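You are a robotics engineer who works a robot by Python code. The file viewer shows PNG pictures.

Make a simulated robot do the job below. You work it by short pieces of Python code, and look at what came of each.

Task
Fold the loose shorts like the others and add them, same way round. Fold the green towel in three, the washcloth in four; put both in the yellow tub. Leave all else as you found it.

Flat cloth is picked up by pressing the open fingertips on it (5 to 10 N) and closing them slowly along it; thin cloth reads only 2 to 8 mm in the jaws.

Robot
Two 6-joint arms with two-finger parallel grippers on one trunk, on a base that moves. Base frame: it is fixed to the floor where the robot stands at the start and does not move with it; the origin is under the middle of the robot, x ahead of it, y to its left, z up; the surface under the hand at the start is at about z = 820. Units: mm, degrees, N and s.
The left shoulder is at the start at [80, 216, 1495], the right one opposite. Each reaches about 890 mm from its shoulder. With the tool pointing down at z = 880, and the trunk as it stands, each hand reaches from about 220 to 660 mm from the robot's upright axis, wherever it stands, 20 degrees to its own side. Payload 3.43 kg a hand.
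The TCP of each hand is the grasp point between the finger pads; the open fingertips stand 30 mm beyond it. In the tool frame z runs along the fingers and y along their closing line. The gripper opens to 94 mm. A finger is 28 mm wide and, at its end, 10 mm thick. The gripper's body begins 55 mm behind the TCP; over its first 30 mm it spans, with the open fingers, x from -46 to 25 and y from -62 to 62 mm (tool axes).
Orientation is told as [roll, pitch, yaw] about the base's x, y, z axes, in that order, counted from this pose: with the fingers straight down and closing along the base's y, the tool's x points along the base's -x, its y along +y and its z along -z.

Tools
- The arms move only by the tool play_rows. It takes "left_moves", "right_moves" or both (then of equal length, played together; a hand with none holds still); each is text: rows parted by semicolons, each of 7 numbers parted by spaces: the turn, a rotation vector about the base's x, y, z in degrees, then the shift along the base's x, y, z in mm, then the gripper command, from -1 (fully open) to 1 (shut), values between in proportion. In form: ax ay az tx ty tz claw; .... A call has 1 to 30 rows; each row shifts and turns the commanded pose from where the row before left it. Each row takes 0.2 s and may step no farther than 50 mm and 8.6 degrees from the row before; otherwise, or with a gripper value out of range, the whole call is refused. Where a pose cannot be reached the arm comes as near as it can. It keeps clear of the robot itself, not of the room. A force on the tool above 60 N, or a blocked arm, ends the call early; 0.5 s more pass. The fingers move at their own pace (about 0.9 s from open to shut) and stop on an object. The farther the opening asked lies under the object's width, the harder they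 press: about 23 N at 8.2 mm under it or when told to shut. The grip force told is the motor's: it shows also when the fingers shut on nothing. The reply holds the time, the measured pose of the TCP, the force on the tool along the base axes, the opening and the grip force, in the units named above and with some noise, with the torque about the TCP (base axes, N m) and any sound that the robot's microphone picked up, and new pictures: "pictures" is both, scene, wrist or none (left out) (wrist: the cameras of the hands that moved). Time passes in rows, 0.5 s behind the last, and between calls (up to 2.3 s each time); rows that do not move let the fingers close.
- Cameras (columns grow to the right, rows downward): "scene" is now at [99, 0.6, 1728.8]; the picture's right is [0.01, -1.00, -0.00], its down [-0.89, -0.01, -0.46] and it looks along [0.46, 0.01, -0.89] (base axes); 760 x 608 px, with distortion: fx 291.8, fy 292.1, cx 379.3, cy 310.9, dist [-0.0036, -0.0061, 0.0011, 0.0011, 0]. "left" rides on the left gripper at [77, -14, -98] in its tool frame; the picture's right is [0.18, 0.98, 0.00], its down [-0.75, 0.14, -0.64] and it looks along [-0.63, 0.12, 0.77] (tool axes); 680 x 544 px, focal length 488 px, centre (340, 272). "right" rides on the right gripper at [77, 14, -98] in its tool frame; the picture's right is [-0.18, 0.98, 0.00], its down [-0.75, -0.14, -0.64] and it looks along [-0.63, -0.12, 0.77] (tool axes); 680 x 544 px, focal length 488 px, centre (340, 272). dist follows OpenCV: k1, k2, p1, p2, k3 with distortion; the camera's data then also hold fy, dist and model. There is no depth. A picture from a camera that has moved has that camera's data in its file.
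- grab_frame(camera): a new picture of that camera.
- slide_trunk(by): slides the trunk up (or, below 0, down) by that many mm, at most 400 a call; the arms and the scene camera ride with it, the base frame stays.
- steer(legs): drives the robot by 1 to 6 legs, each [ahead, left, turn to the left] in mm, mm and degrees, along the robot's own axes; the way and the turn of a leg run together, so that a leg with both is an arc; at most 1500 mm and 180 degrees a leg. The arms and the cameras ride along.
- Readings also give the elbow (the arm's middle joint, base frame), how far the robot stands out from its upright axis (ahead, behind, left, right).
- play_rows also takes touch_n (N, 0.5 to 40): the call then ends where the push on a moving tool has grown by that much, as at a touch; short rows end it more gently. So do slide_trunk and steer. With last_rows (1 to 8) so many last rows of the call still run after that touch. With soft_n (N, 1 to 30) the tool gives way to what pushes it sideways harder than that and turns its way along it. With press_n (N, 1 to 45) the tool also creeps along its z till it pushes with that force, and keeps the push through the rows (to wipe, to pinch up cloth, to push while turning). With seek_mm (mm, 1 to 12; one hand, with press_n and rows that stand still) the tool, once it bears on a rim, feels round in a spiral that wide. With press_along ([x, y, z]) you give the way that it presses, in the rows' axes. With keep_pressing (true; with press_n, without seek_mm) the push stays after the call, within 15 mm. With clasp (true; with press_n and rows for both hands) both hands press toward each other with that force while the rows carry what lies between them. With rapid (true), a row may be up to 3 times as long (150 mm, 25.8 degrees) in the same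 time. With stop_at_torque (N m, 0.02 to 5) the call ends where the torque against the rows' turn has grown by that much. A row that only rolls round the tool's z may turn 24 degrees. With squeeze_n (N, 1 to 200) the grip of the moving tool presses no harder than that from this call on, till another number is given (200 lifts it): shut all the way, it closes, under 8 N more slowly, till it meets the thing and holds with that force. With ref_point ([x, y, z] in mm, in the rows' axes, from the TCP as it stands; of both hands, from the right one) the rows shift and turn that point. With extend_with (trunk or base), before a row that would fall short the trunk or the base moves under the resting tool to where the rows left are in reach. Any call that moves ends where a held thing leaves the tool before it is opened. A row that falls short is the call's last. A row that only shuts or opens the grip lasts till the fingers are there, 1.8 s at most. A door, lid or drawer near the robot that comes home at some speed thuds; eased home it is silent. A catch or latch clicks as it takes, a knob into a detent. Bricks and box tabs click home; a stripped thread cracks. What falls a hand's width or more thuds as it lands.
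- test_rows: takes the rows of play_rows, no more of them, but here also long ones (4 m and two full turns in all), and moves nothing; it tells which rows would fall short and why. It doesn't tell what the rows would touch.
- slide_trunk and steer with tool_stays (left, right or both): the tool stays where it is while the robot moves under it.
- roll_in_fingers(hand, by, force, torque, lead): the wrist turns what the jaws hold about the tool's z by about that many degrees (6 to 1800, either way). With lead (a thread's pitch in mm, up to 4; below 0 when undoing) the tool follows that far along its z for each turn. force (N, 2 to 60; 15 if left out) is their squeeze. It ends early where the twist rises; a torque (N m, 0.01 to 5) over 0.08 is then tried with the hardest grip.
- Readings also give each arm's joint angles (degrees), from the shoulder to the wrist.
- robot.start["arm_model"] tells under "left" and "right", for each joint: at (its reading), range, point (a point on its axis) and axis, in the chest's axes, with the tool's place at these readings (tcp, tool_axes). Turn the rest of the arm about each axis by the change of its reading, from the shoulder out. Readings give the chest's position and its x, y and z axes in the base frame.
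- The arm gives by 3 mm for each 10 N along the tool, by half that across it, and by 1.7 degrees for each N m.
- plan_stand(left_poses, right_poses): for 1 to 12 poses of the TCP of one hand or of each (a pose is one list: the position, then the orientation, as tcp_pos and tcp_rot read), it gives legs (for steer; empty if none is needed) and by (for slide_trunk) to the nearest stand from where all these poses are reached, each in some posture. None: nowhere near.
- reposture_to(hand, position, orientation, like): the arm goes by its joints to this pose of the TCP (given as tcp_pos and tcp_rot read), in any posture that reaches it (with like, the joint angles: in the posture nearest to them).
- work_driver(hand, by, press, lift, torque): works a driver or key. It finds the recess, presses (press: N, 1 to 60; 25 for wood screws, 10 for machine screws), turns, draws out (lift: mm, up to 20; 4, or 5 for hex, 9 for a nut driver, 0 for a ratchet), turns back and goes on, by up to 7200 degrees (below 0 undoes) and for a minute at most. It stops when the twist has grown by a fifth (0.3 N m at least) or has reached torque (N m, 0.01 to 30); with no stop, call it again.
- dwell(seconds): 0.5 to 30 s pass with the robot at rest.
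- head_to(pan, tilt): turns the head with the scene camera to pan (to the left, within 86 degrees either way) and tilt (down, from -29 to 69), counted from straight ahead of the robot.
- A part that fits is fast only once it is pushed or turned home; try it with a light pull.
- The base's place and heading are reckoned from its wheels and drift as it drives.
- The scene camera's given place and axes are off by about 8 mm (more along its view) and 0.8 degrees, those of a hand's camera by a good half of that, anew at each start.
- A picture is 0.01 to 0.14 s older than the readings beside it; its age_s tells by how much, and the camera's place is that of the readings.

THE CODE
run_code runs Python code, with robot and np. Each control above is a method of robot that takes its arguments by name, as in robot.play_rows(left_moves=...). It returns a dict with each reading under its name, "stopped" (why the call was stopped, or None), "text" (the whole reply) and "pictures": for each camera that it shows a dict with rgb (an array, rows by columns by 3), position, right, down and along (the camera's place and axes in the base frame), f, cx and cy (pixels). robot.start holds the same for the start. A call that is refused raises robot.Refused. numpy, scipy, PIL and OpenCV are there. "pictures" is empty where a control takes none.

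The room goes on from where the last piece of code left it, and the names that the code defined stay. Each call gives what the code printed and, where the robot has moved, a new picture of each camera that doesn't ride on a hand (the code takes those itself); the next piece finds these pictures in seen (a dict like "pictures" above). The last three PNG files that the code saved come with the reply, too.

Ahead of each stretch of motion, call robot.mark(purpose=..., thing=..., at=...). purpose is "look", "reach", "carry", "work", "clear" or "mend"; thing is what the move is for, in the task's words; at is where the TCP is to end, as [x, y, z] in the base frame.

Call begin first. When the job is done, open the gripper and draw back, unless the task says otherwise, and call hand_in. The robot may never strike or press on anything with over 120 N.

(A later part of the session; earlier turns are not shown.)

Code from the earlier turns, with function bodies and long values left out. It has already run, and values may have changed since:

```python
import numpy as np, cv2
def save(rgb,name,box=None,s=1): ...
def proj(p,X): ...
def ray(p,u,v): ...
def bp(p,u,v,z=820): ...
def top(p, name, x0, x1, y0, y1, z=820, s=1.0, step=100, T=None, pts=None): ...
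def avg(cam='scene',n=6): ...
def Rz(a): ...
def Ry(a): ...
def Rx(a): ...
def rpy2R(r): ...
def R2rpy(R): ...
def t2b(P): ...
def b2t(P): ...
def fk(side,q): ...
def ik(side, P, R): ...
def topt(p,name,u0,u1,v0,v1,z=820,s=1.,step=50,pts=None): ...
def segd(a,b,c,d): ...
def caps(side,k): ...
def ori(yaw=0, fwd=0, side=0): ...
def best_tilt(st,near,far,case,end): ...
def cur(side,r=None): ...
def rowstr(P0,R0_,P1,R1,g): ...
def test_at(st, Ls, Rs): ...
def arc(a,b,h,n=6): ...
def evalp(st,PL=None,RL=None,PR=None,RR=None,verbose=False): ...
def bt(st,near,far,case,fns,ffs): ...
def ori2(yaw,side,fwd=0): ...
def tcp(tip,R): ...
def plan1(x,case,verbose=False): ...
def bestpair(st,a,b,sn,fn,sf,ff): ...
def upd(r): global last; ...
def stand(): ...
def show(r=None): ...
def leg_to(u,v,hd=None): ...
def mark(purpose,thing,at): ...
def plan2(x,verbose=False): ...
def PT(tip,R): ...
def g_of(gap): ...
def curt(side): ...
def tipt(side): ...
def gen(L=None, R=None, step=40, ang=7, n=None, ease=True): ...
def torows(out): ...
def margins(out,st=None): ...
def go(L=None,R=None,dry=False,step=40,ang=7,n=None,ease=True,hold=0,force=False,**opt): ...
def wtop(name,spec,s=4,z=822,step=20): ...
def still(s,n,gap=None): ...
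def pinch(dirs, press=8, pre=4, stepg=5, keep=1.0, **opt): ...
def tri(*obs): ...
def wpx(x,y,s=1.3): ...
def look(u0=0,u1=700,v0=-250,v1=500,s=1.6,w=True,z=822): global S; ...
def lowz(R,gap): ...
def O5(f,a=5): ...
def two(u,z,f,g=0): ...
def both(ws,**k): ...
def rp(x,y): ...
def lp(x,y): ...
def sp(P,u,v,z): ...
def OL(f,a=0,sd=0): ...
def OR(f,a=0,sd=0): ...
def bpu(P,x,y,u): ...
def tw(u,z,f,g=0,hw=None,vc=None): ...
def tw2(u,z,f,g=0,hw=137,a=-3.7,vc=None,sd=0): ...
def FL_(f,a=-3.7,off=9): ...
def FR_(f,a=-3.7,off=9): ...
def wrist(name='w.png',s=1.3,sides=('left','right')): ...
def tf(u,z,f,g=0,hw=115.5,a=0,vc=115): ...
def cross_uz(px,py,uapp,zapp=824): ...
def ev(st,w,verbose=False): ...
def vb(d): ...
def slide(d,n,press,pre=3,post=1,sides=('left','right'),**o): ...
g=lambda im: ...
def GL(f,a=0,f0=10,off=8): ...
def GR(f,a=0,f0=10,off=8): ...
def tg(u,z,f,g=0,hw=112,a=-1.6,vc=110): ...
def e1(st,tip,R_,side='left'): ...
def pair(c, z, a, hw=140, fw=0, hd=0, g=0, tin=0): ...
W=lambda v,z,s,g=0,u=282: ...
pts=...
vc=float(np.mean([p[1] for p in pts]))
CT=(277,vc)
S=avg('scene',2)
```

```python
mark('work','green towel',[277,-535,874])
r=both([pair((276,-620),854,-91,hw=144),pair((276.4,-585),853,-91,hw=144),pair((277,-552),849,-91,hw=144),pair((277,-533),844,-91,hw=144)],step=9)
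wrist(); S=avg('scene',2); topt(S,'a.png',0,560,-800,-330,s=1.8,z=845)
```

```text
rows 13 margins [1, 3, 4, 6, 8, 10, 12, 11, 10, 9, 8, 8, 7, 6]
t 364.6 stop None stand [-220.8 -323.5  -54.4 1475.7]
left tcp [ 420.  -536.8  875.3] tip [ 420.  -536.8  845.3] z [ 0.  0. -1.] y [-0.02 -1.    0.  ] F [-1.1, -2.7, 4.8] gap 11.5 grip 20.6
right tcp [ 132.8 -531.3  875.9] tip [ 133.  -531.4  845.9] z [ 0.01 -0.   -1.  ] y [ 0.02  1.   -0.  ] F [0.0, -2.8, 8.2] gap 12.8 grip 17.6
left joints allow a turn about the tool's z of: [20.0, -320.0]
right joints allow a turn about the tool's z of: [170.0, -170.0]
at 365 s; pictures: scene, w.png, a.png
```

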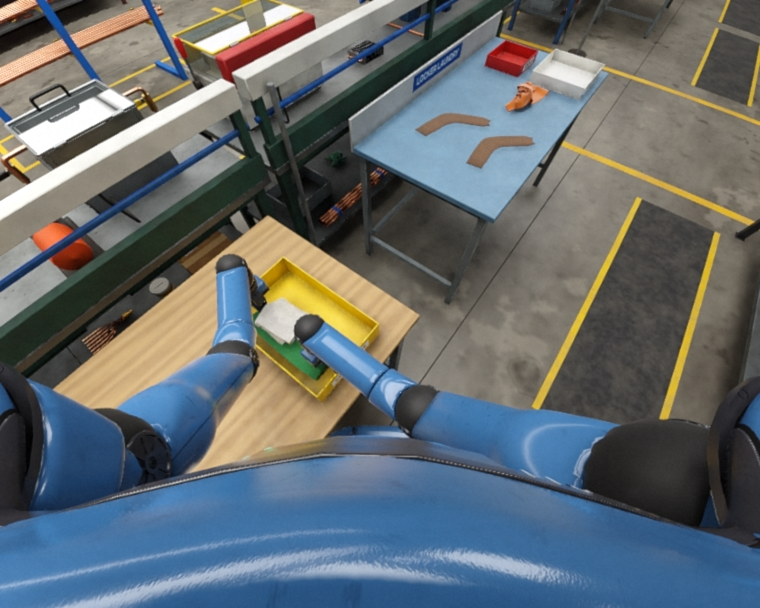

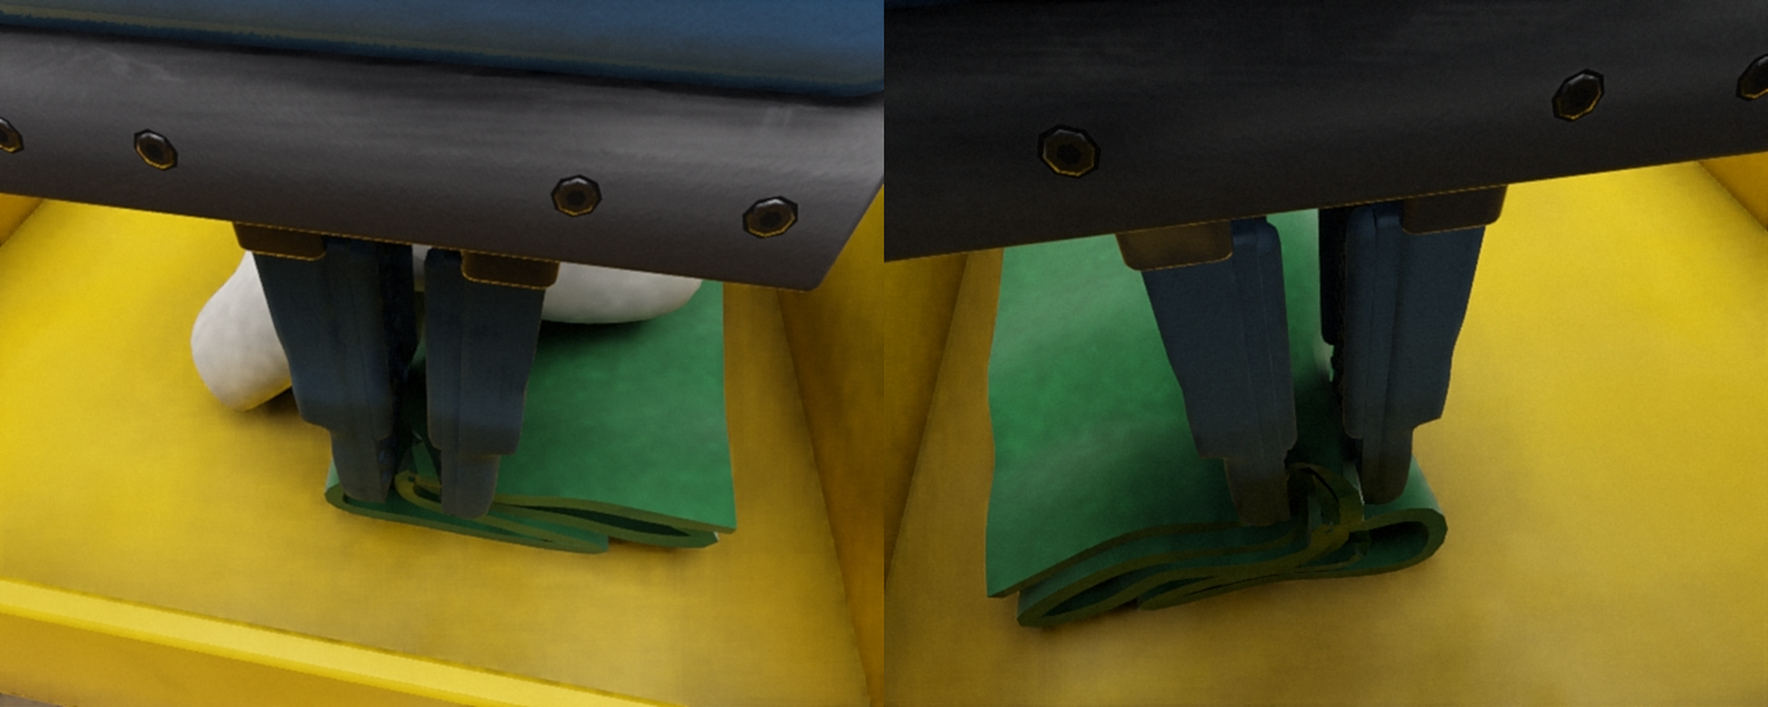

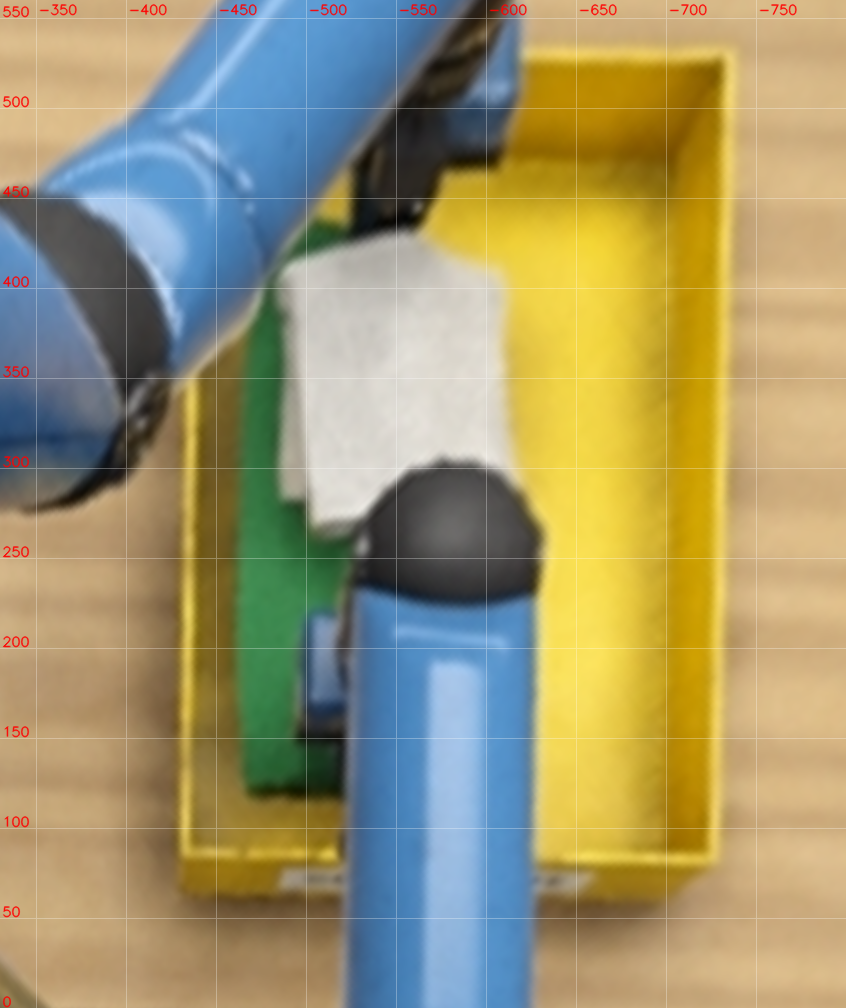

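```python
st=stand()
print([[round(ev(st,pair((u,-571),z,-91,hw=144))) for u in (242,277,312)] for z in (890,860,835)])
mark('mend','green towel',[277,-580,945])
r=both([pair((277,-533),875,-91,hw=144),pair((277,-545),905,-91,hw=143.5),pair((277,-582),915,-91,hw=143.5)],step=12)
wrist(); S=avg('scene',2); topt(S,'a.png',0,560,-800,-330,s=1.8,z=890)
```

```text
[[11, 11, 10], [11, 11, 6], [11, 10, -1]]
rows 10 margins [6, 6, 6, 6, 6, 7, 8, 9, 10, 11, 12]
t 367.2 stop None stand [-220.8 -323.5  -54.4 1475.6]
left tcp [ 421.5 -583.6  942.3] tip [ 421.5 -583.6  912.3] z [ 0.  0. -1.] y [-0.02 -1.    0.  ] F [0.0, 0.4, -2.4] gap 11.8 grip 20.6
right tcp [ 133.3 -578.7  941.8] tip [ 133.2 -578.7  911.8] z [-0.01 -0.   -1.  ] y [ 0.02  1.   -0.  ] F [1.2, 0.4, 1.1] gap 13.0 grip 18.5
left joints allow a turn about the tool's z of: [20.0, -310.0]
right joints allow a turn about the tool's z of: [170.0, -160.0]
at 368 s; pictures: scene, w.png, a.png
```

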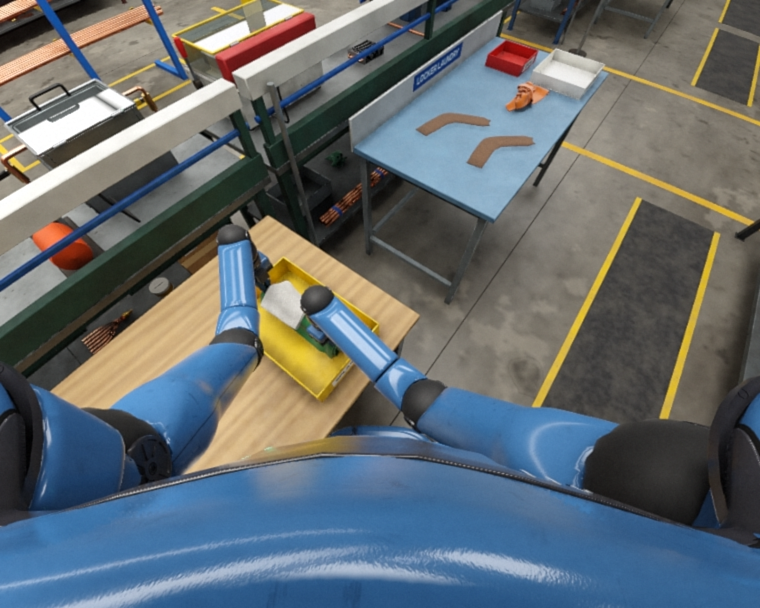

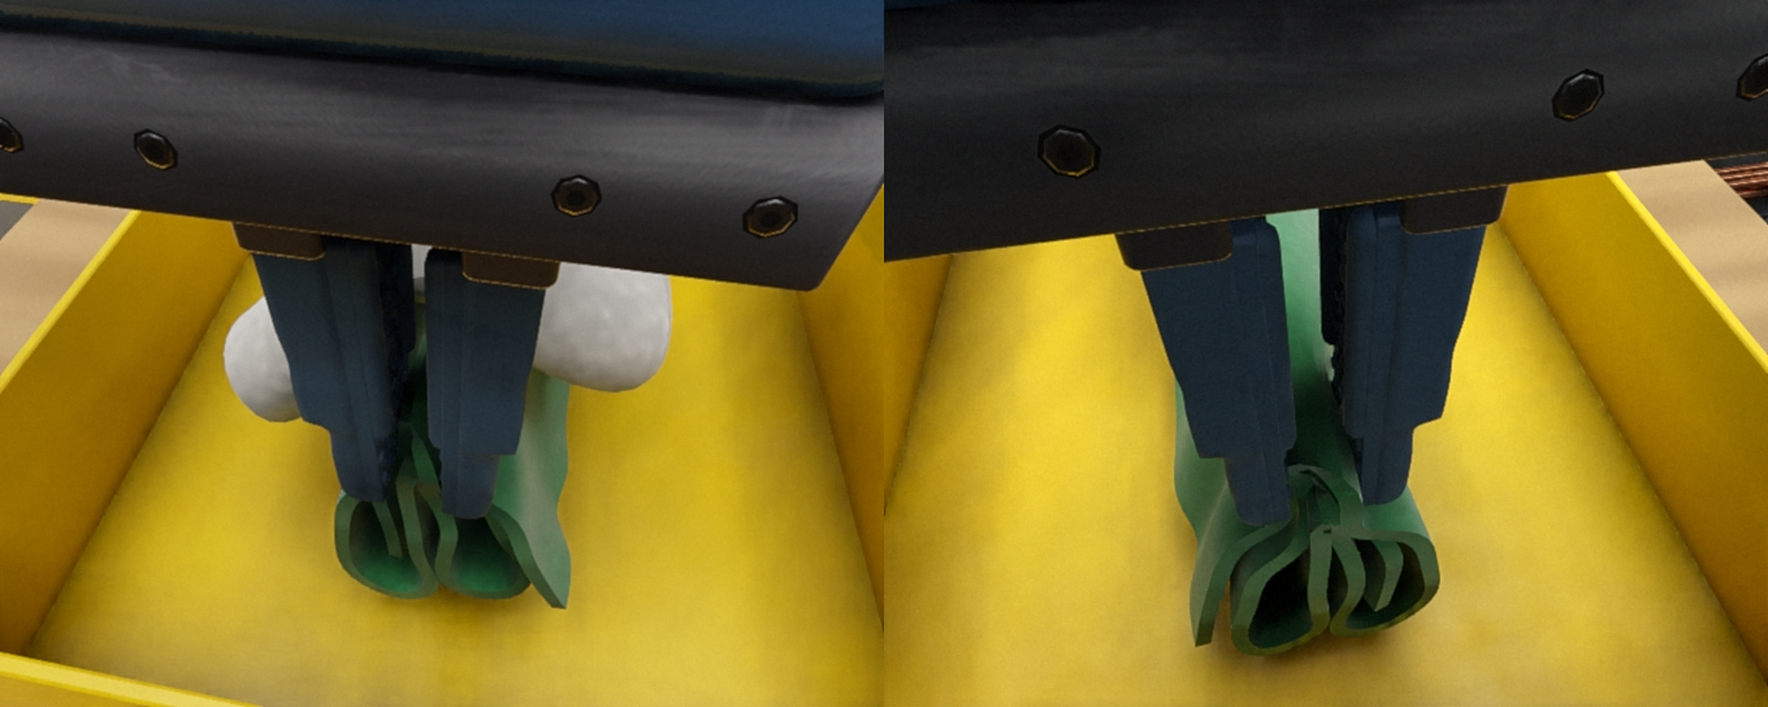

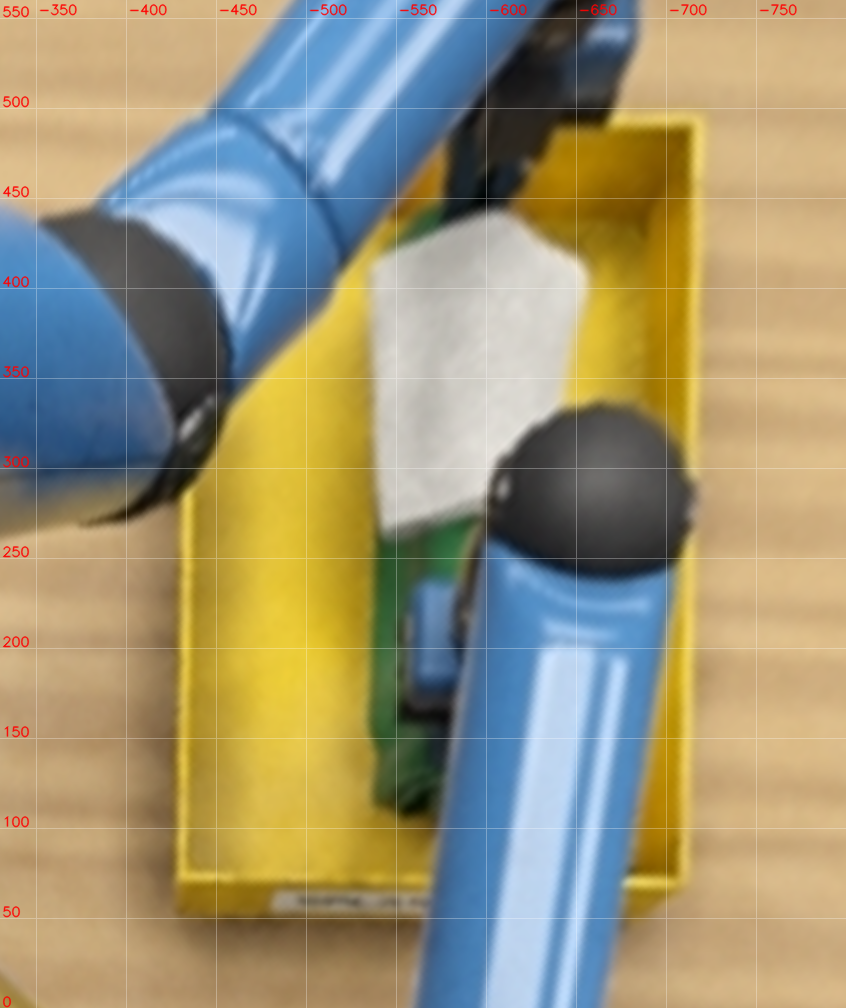

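```python
mark('mend','green towel',[277,-571,903])
def pp(u,z,v=-571.5): return pair((u,v-(u-277)*0.017),z,-91,hw=144)
r=both([pp(242,892,-574),pp(308,886),pp(240,881),pp(308,876),pp(240,871)],step=23,ease=False)
wrist(); S=avg('scene',2); topt(S,'a.png',0,560,-800,-330,s=1.8,z=850)
```

```text
rows 14 margins [11, 11, 11, 11, 10, 10, 10, 11, 11, 11, 10, 10, 10, 11, 11]
t 372.0 stop None stand [-220.9 -323.6  -54.4 1475.6]
left tcp [ 383.  -574.2  901.1] tip [ 383.  -574.2  871.1] z [ 0.  0. -1.] y [-0.02 -1.    0.  ] F [-2.8, -0.4, -1.5] gap 11.8 grip 21.4
right tcp [  96.  -569.   901.8] tip [  96.  -569.   871.8] z [-0. -0. -1.] y [ 0.02  1.   -0.  ] F [1.9, -0.5, 1.1] gap 12.8 grip 18.7
left joints allow a turn about the tool's z of: [30.0, -310.0]
right joints allow a turn about the tool's z of: [170.0, -160.0]
at 372 s; pictures: scene, w.png, a.png
```

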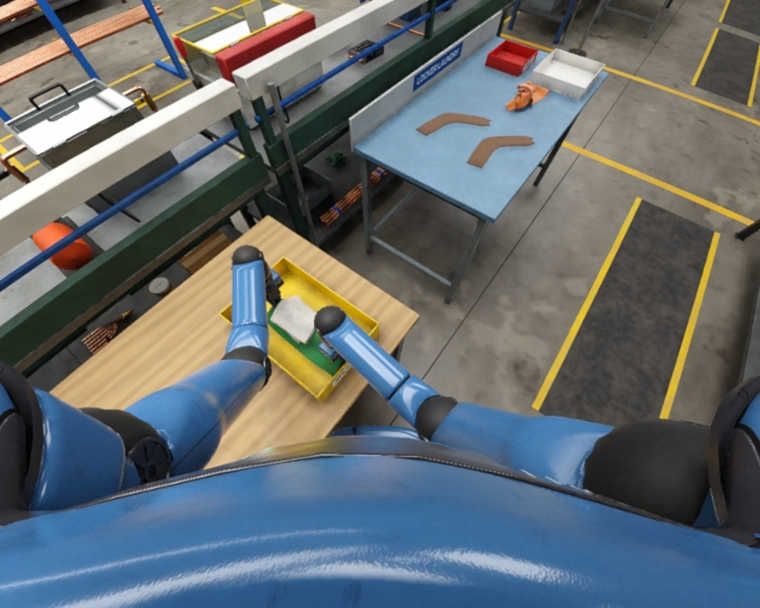

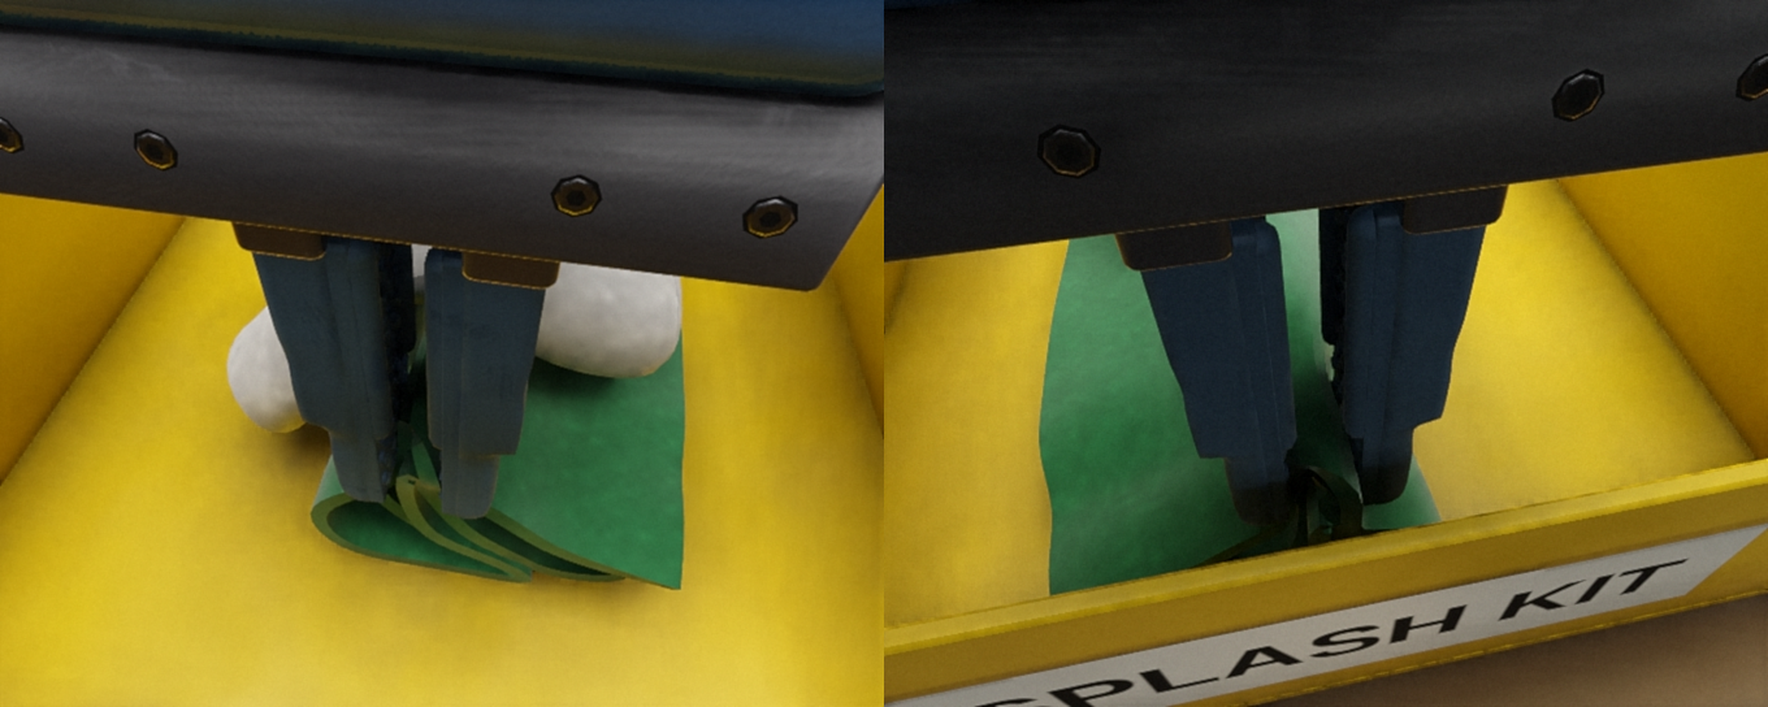

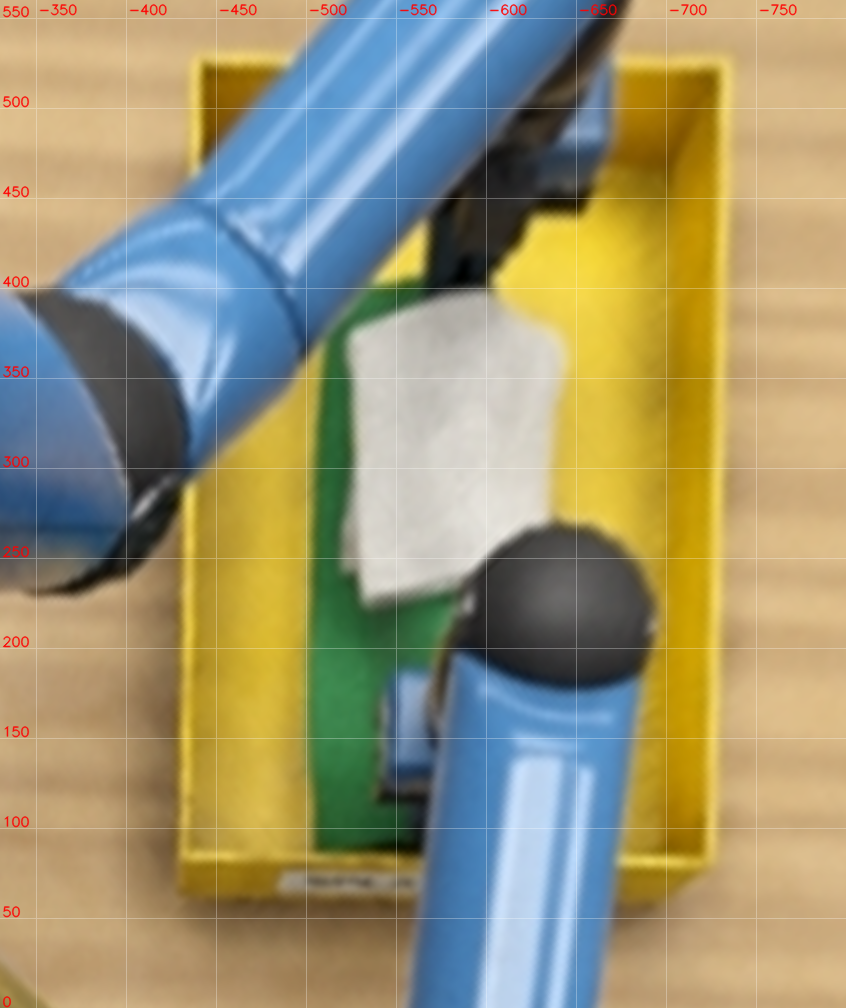

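```python
mark('mend','green towel',[277,-545,896])
r=both([pp(277,868,-580)],step=15)
wrist('w0.png')
r=both([pp(277,867,-543)],step=8)
wrist(); S=avg('scene',2); topt(S,'a.png',0,560,-800,-330,s=1.8,z=850)
```

```text
rows 3 margins [11, 11, 11, 11]
t 373.3 stop None stand [-220.8 -323.5  -54.4 1475.6]
left tcp [ 421.5 -582.2  898.5] tip [ 421.5 -582.2  868.5] z [ 0.  0. -1.] y [-0.02 -1.    0.  ] F [-2.6, -0.7, -1.0] gap 11.5 grip 20.8
right tcp [ 133.2 -577.8  897.7] tip [ 133.2 -577.8  867.7] z [-0. -0. -1.] y [ 0.02  1.   -0.  ] F [1.3, 0.5, 1.3] gap 12.8 grip 18.5
left joints allow a turn about the tool's z of: [20.0, -310.0]
right joints allow a turn about the tool's z of: [170.0, -160.0]
rows 6 margins [11, 11, 10, 9, 9, 8, 7]
t 375.1 stop None stand [-220.8 -323.5  -54.4 1475.6]
left tcp [ 421.1 -545.9  896.5] tip [ 421.1 -545.9  866.5] z [-0. -0. -1.] y [-0.02 -1.    0.  ] F [-2.2, -1.4, -1.2] gap 11.5 grip 20.5
right tcp [ 132.9 -540.2  897.3] tip [ 133.1 -540.2  867.3] z [ 0.01 -0.   -1.  ] y [0.02 1.   0.  ] F [1.1, -0.5, 0.5] gap 12.8 grip 19.0
left joints allow a turn about the tool's z of: [20.0, -320.0]
right joints allow a turn about the tool's z of: [170.0, -170.0]
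at 375 s; pictures: scene, w0.png, w.png, a.png
```

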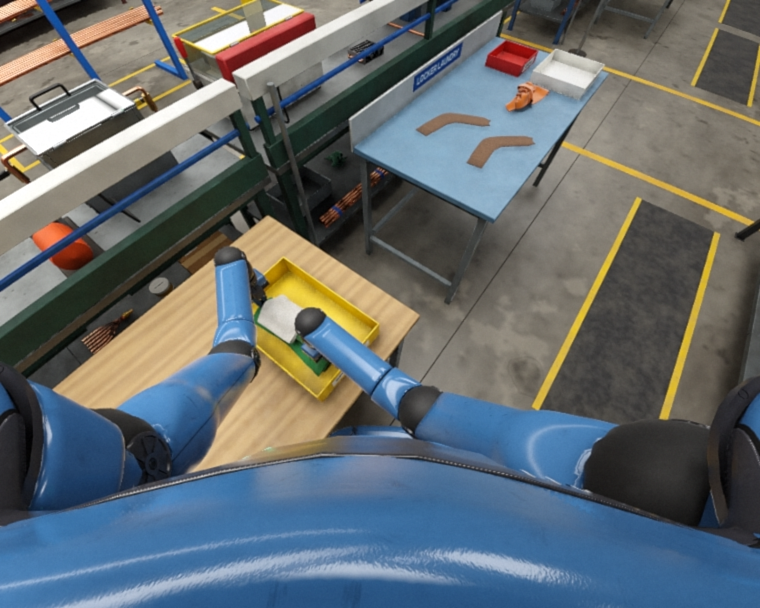

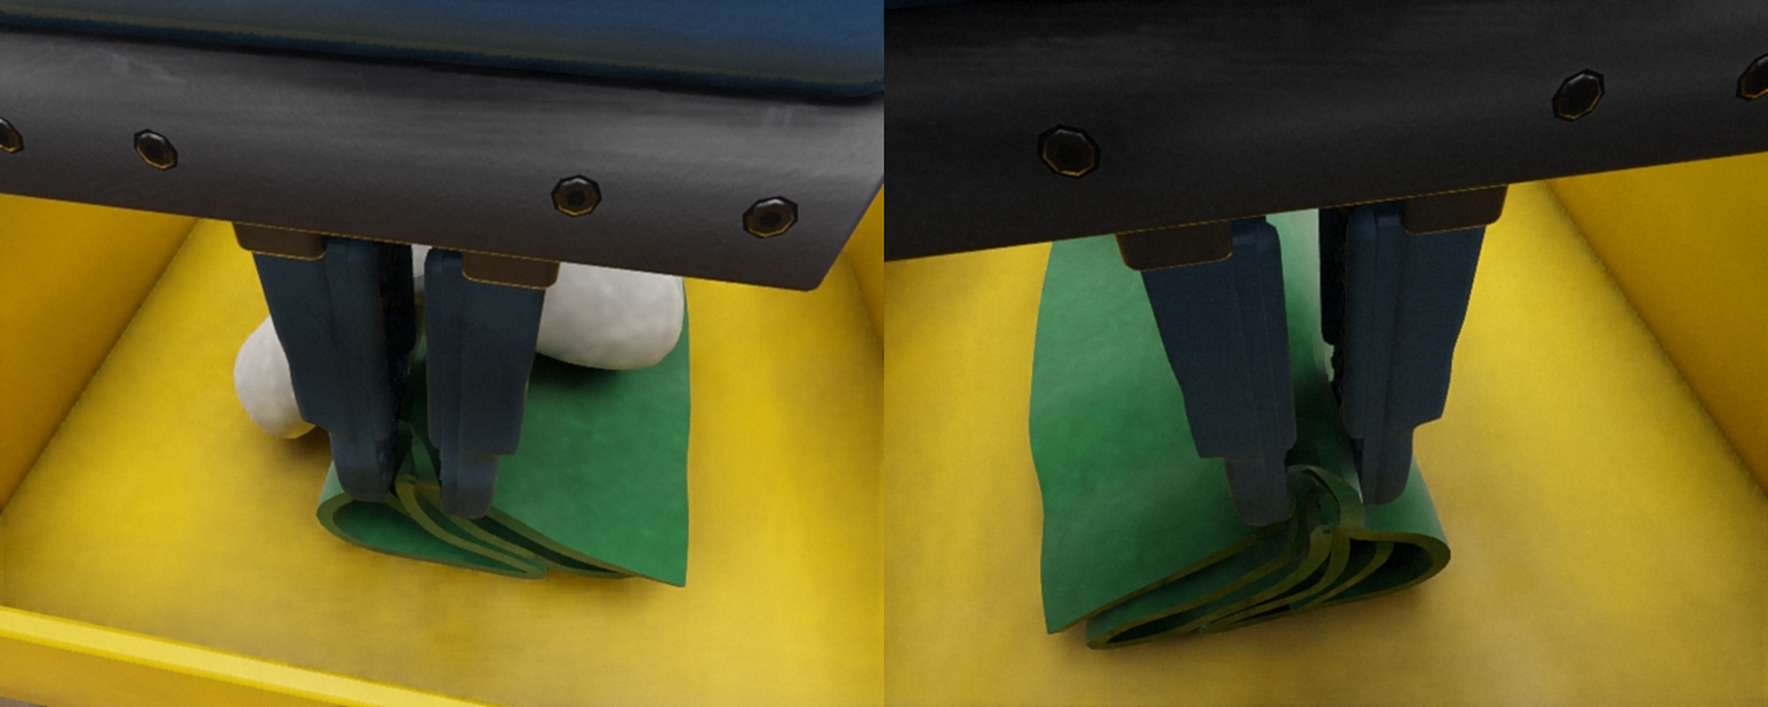

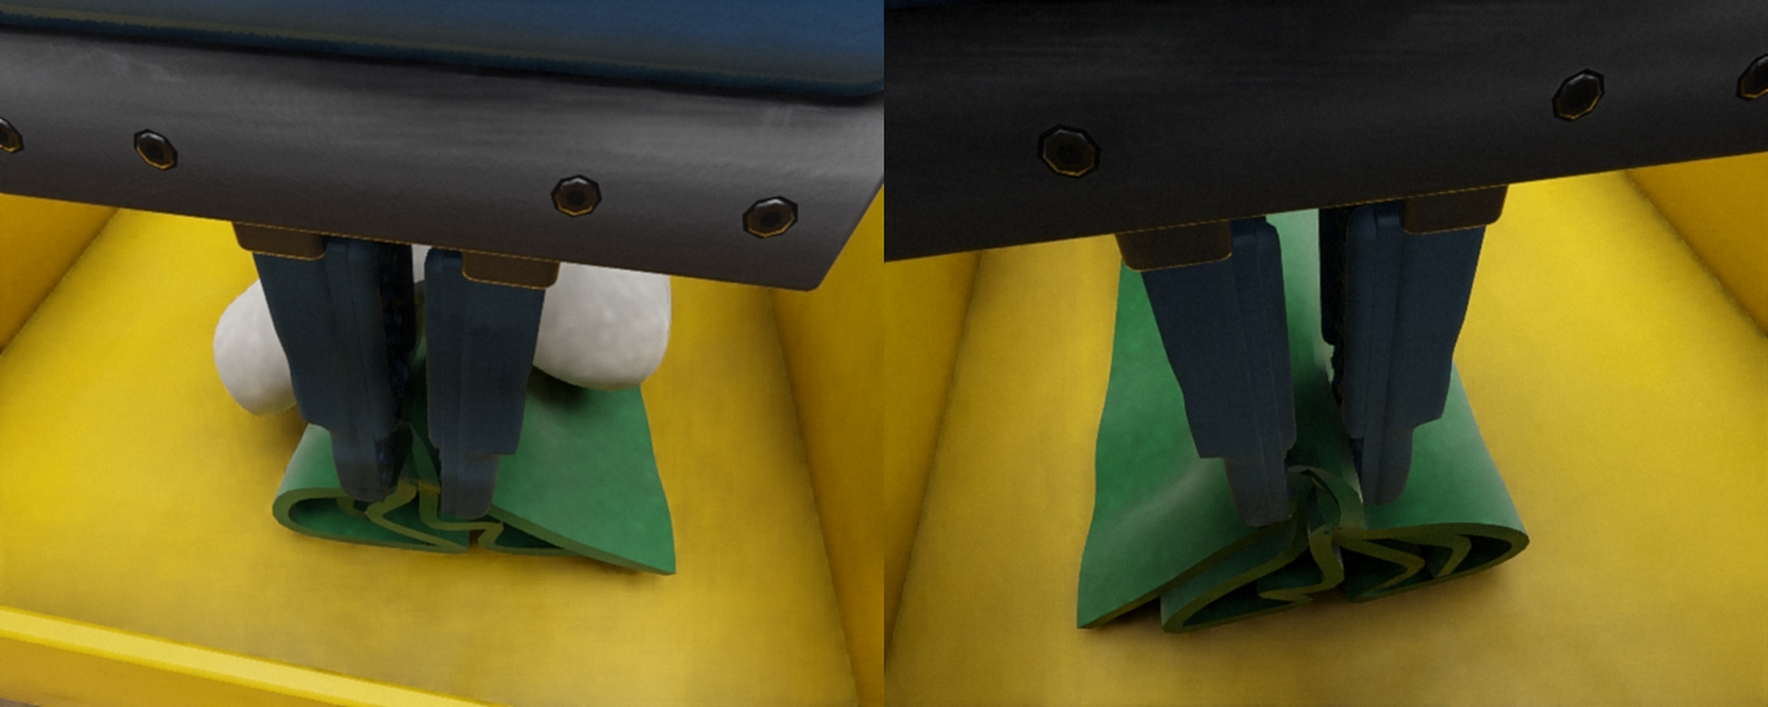

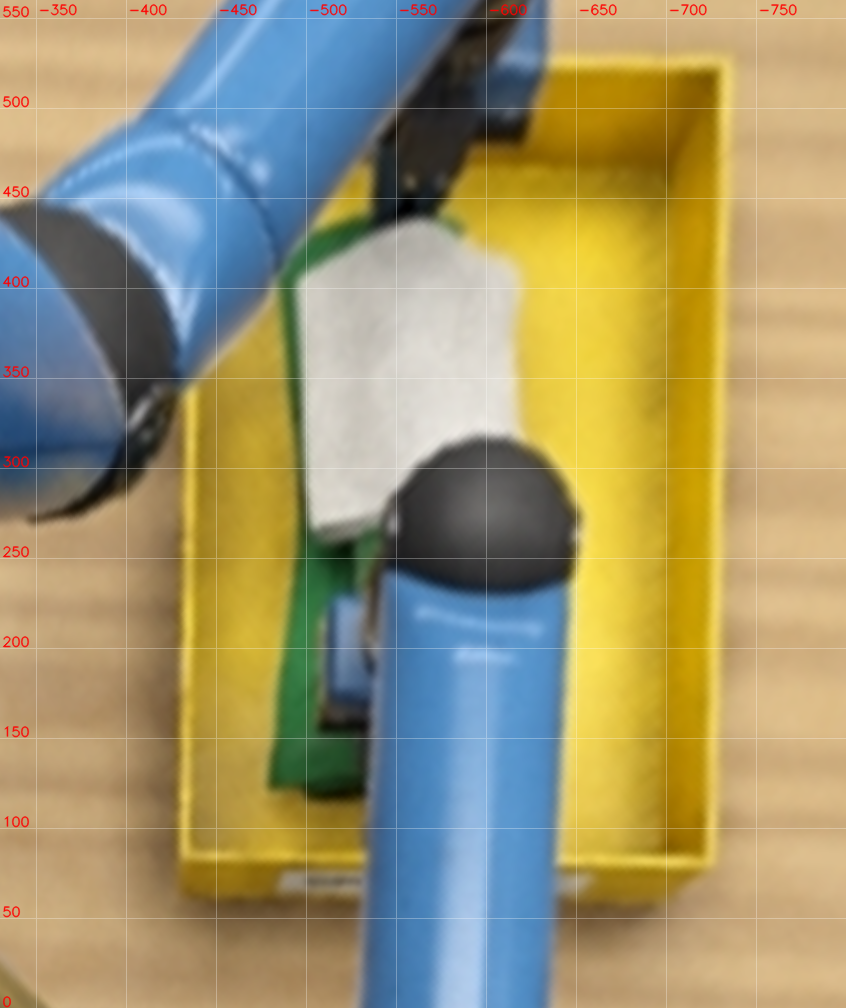

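```python
st=stand()
for dv,dh,zs in ((0,0,1475),(0,0,1445),(0,0,1420),(-50,0,1475),(-50,0,1455),(-90,0,1475),(-90,0,1460),(-90,5,1475),(-60,3,1460)):
    s=[st[0],st[1]+dv,st[2]+dh,zs]
    print(np.round(s),[round(ev(s,w)) for w in (pair((277,-600),990,-91,hw=144,fw=4,hd=s[2]),pair((277,-706),990,-91,hw=144),pair((277,-706),930,-91,hw=144),pair((305,-668),860,-91,hw=144),pair((245,-668),846,-91,hw=144),pair((277,-668),846,-91,hw=144),pair((277,-571),832,-91,hw=144),pair((277,-540),832,-91,hw=144))])
for px,z in [((75,200),897),((0,258),897),((1700,170),897),((1767,228),897)]: print(px,b2t(bp(*wpx(*px),z)).round())
for px in [(120,212),(0,350),(775,295),(860,690),(1625,180),(1767,335),(980,255),(890,560)]: print(px,b2t(bp(*wpx(*px),823)).round())
```

```text
[-221. -324.  -54. 1475.] [8, 9, -2, -17, -3, -12, 10, 7]
[-221. -324.  -54. 1445.] [3, 4, 4, -9, 6, -4, 11, 7]
[-221. -324.  -54. 1420.] [-1, 0, 9, -3, 12, 3, 11, 7]
[-221. -374.  -54. 1475.] [7, 7, 13, -3, 12, 2, 5, 1]
[-221. -374.  -54. 1455.] [4, 4, 14, 2, 15, 8, 5, 1]
[-221. -414.  -54. 1475.] [2, 6, 15, 7, 12, 11, -1, -5]
[-221. -414.  -54. 1460.] [2, 4, 14, 11, 12, 11, -1, -5]
[-221. -414.  -49. 1475.] [6, 5, 15, 0, 15, 5, 4, -1]
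[-221. -384.  -51. 1460.] [4, 4, 14, 0, 15, 5, 6, 2]
(75, 200) [ 381. -642.  897.]
(0, 258) [ 404. -647.  897.]
(1700, 170) [ 182. -657.  897.]
(1767, 228) [ 157. -659.  897.]
(120, 212) [ 299. -704.  823.]
(0, 350) [ 378. -707.  823.]
(775, 295) [ 304. -433.  823.]
(860, 690) [ 442. -435.  823.]
(1625, 180) [ 275. -714.  823.]
(1767, 335) [ 177. -717.  823.]
(980, 255) [ 281. -431.  823.]
(890, 560) [ 152. -424.  823.]
at 375 s; pictures: none, as the robot has not moved
```

```python
mark('mend','green towel',[268,-709,1018])
r=both([pp(275,925,-550),pp(272,982,-590),pp(270,989,-660),pp(268,988,-709)],step=18)
wrist(); S=avg('scene',2); topt(S,'a.png',0,560,-900,-430,s=1.8,z=897)
```

```text
rows 16 margins [7, 7, 8, 8, 8, 9, 10, 9, 7, 7, 7, 7, 7, 7, 8, 8, 9]
t 378.9 stop None stand [-220.8 -323.5  -54.4 1475.6]
left tcp [ 411.8 -711.7 1018.3] tip [ 411.8 -711.8  988.3] z [-0. -0. -1.] y [-0.02 -1.    0.  ] F [-2.0, 1.4, -2.0] gap 11.8 grip 20.1
right tcp [ 124.1 -706.4 1017.5] tip [ 124.  -706.3  987.5] z [-0.01  0.   -1.  ] y [0.02 1.   0.  ] F [2.2, 0.2, 1.0] gap 13.0 grip 18.6
left joints allow a turn about the tool's z of: [30.0, -300.0]
right joints allow a turn about the tool's z of: [190.0, -150.0]
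at 380 s; pictures: scene, w.png, a.png
```

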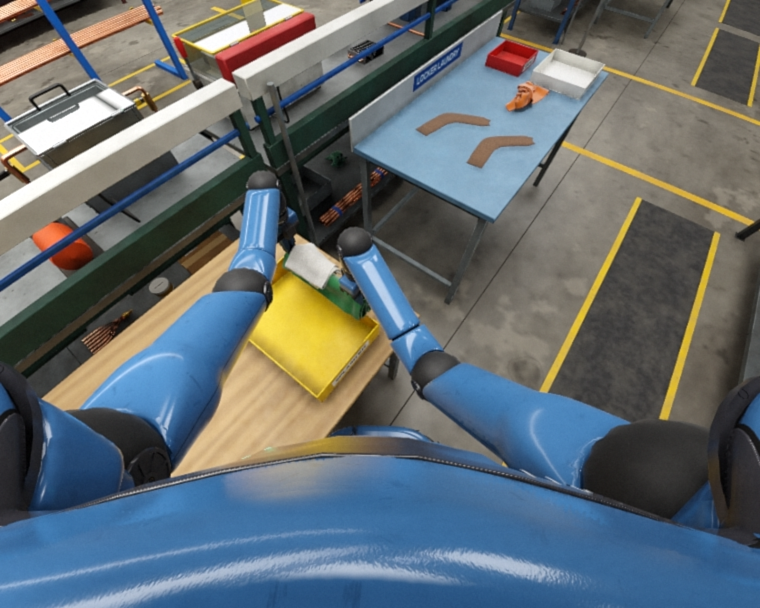

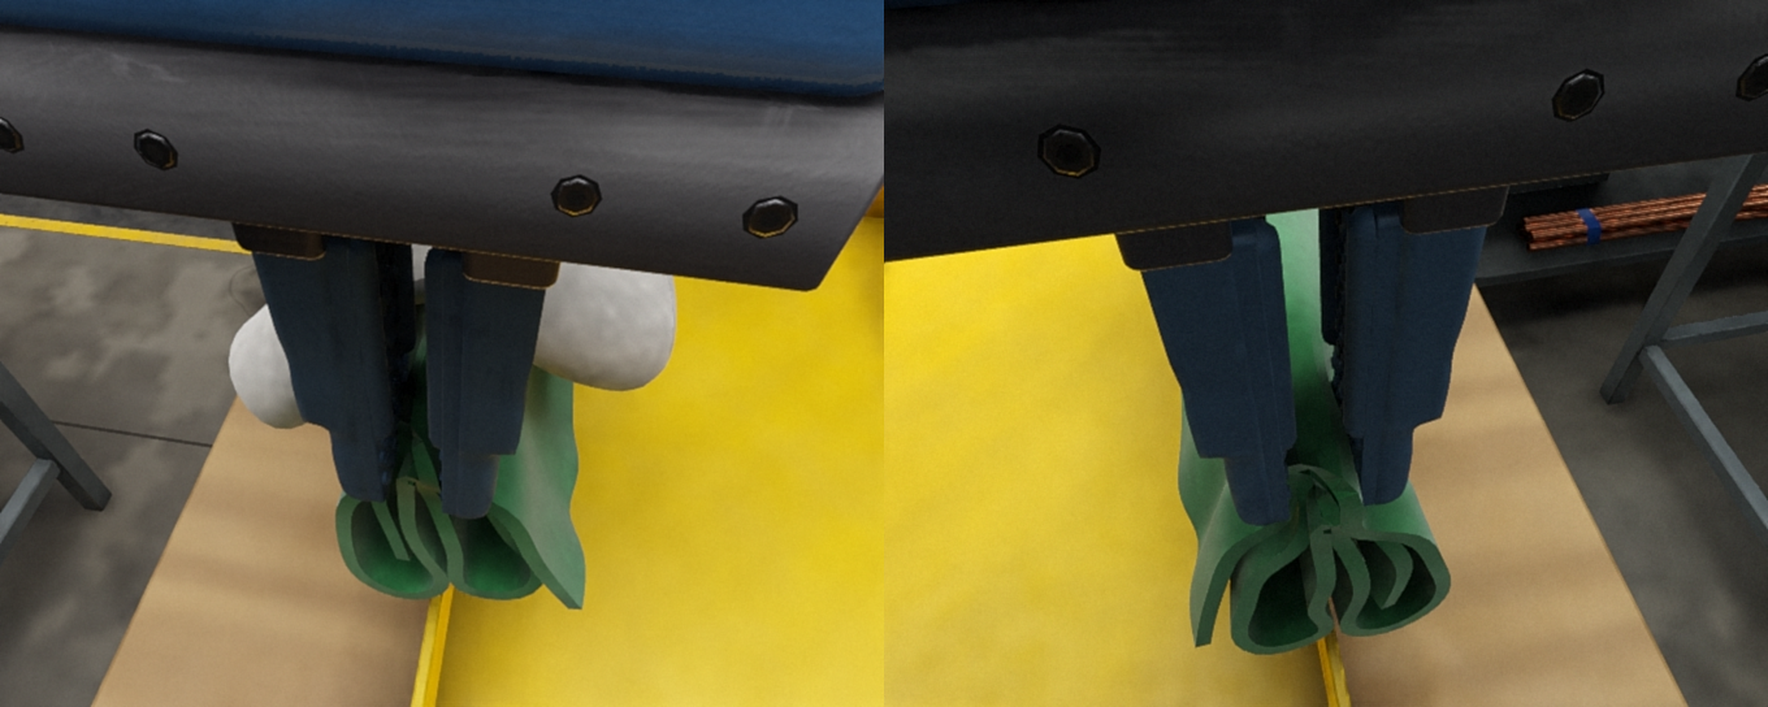

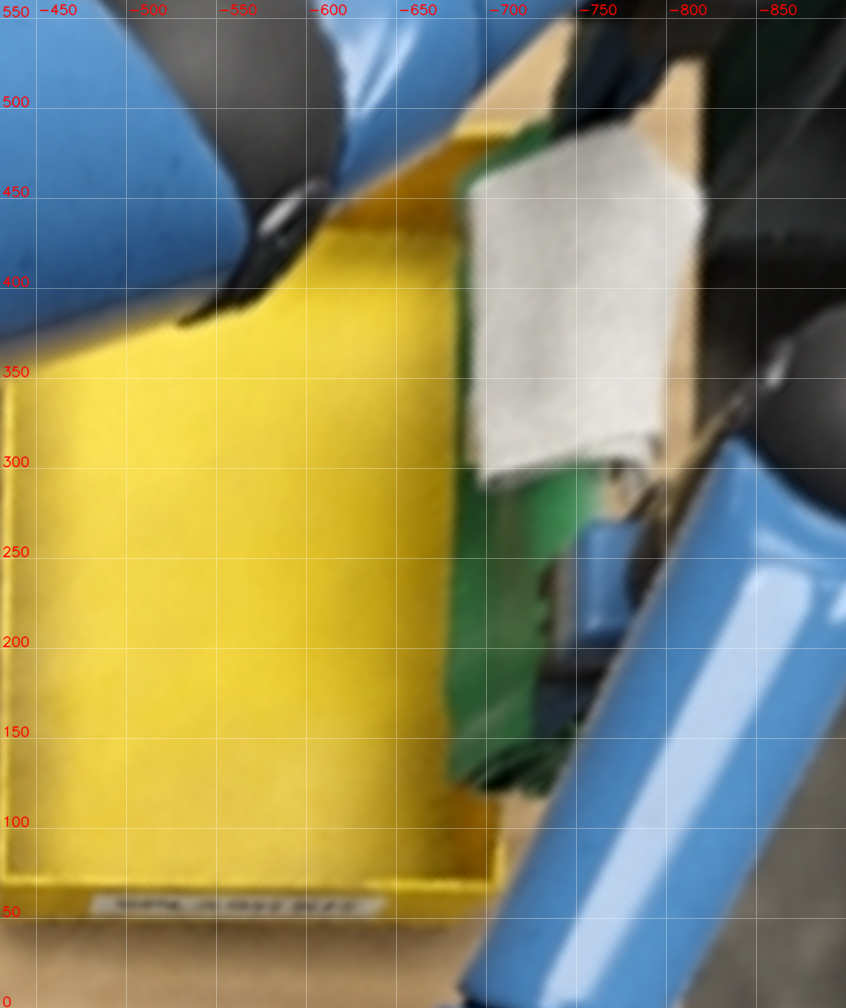

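```python
mark('mend','green towel',[268,-709,958])
r=both([pair((268,-708.5),980,-92,hw=144)],step=8)
r=upd(robot.slide_trunk(by=-52)); show()
wrist(); S=avg('scene',2); topt(S,'a.png',0,560,-900,-430,s=1.8,z=897)
```

```text
rows 2 margins [9, 9, 9]
t 380.6 stop None stand [-220.8 -323.5  -54.4 1475.6]
left tcp [ 412.1 -713.1 1009.3] tip [ 412.1 -713.1  979.3] z [ 0.  0. -1.] y [-0.03 -1.    0.  ] F [-1.7, 0.2, -0.2] gap 11.8 grip 20.8
right tcp [ 124.  -703.3 1009.7] tip [ 124.  -703.5  979.7] z [-0.   -0.01 -1.  ] y [ 0.03  1.   -0.01] F [1.2, 0.2, 0.2] gap 12.8 grip 18.9
left joints allow a turn about the tool's z of: [30.0, -300.0]
right joints allow a turn about the tool's z of: [190.0, -150.0]
t 382.2 stop None stand [-220.8 -323.5  -54.4 1423.8]
left tcp [ 411.9 -712.7  958.3] tip [ 411.9 -712.7  928.3] z [ 0.  0. -1.] y [-0.03 -1.    0.  ] F [-2.0, -0.7, 0.9] gap 11.8 grip 20.9
right tcp [ 124.2 -702.5  958.8] tip [ 124.2 -702.8  928.8] z [ 0.   -0.01 -1.  ] y [ 0.03  1.   -0.01] F [2.0, 1.2, 1.5] gap 12.8 grip 19.0
at 383 s; pictures: scene, w.png, a.png
```

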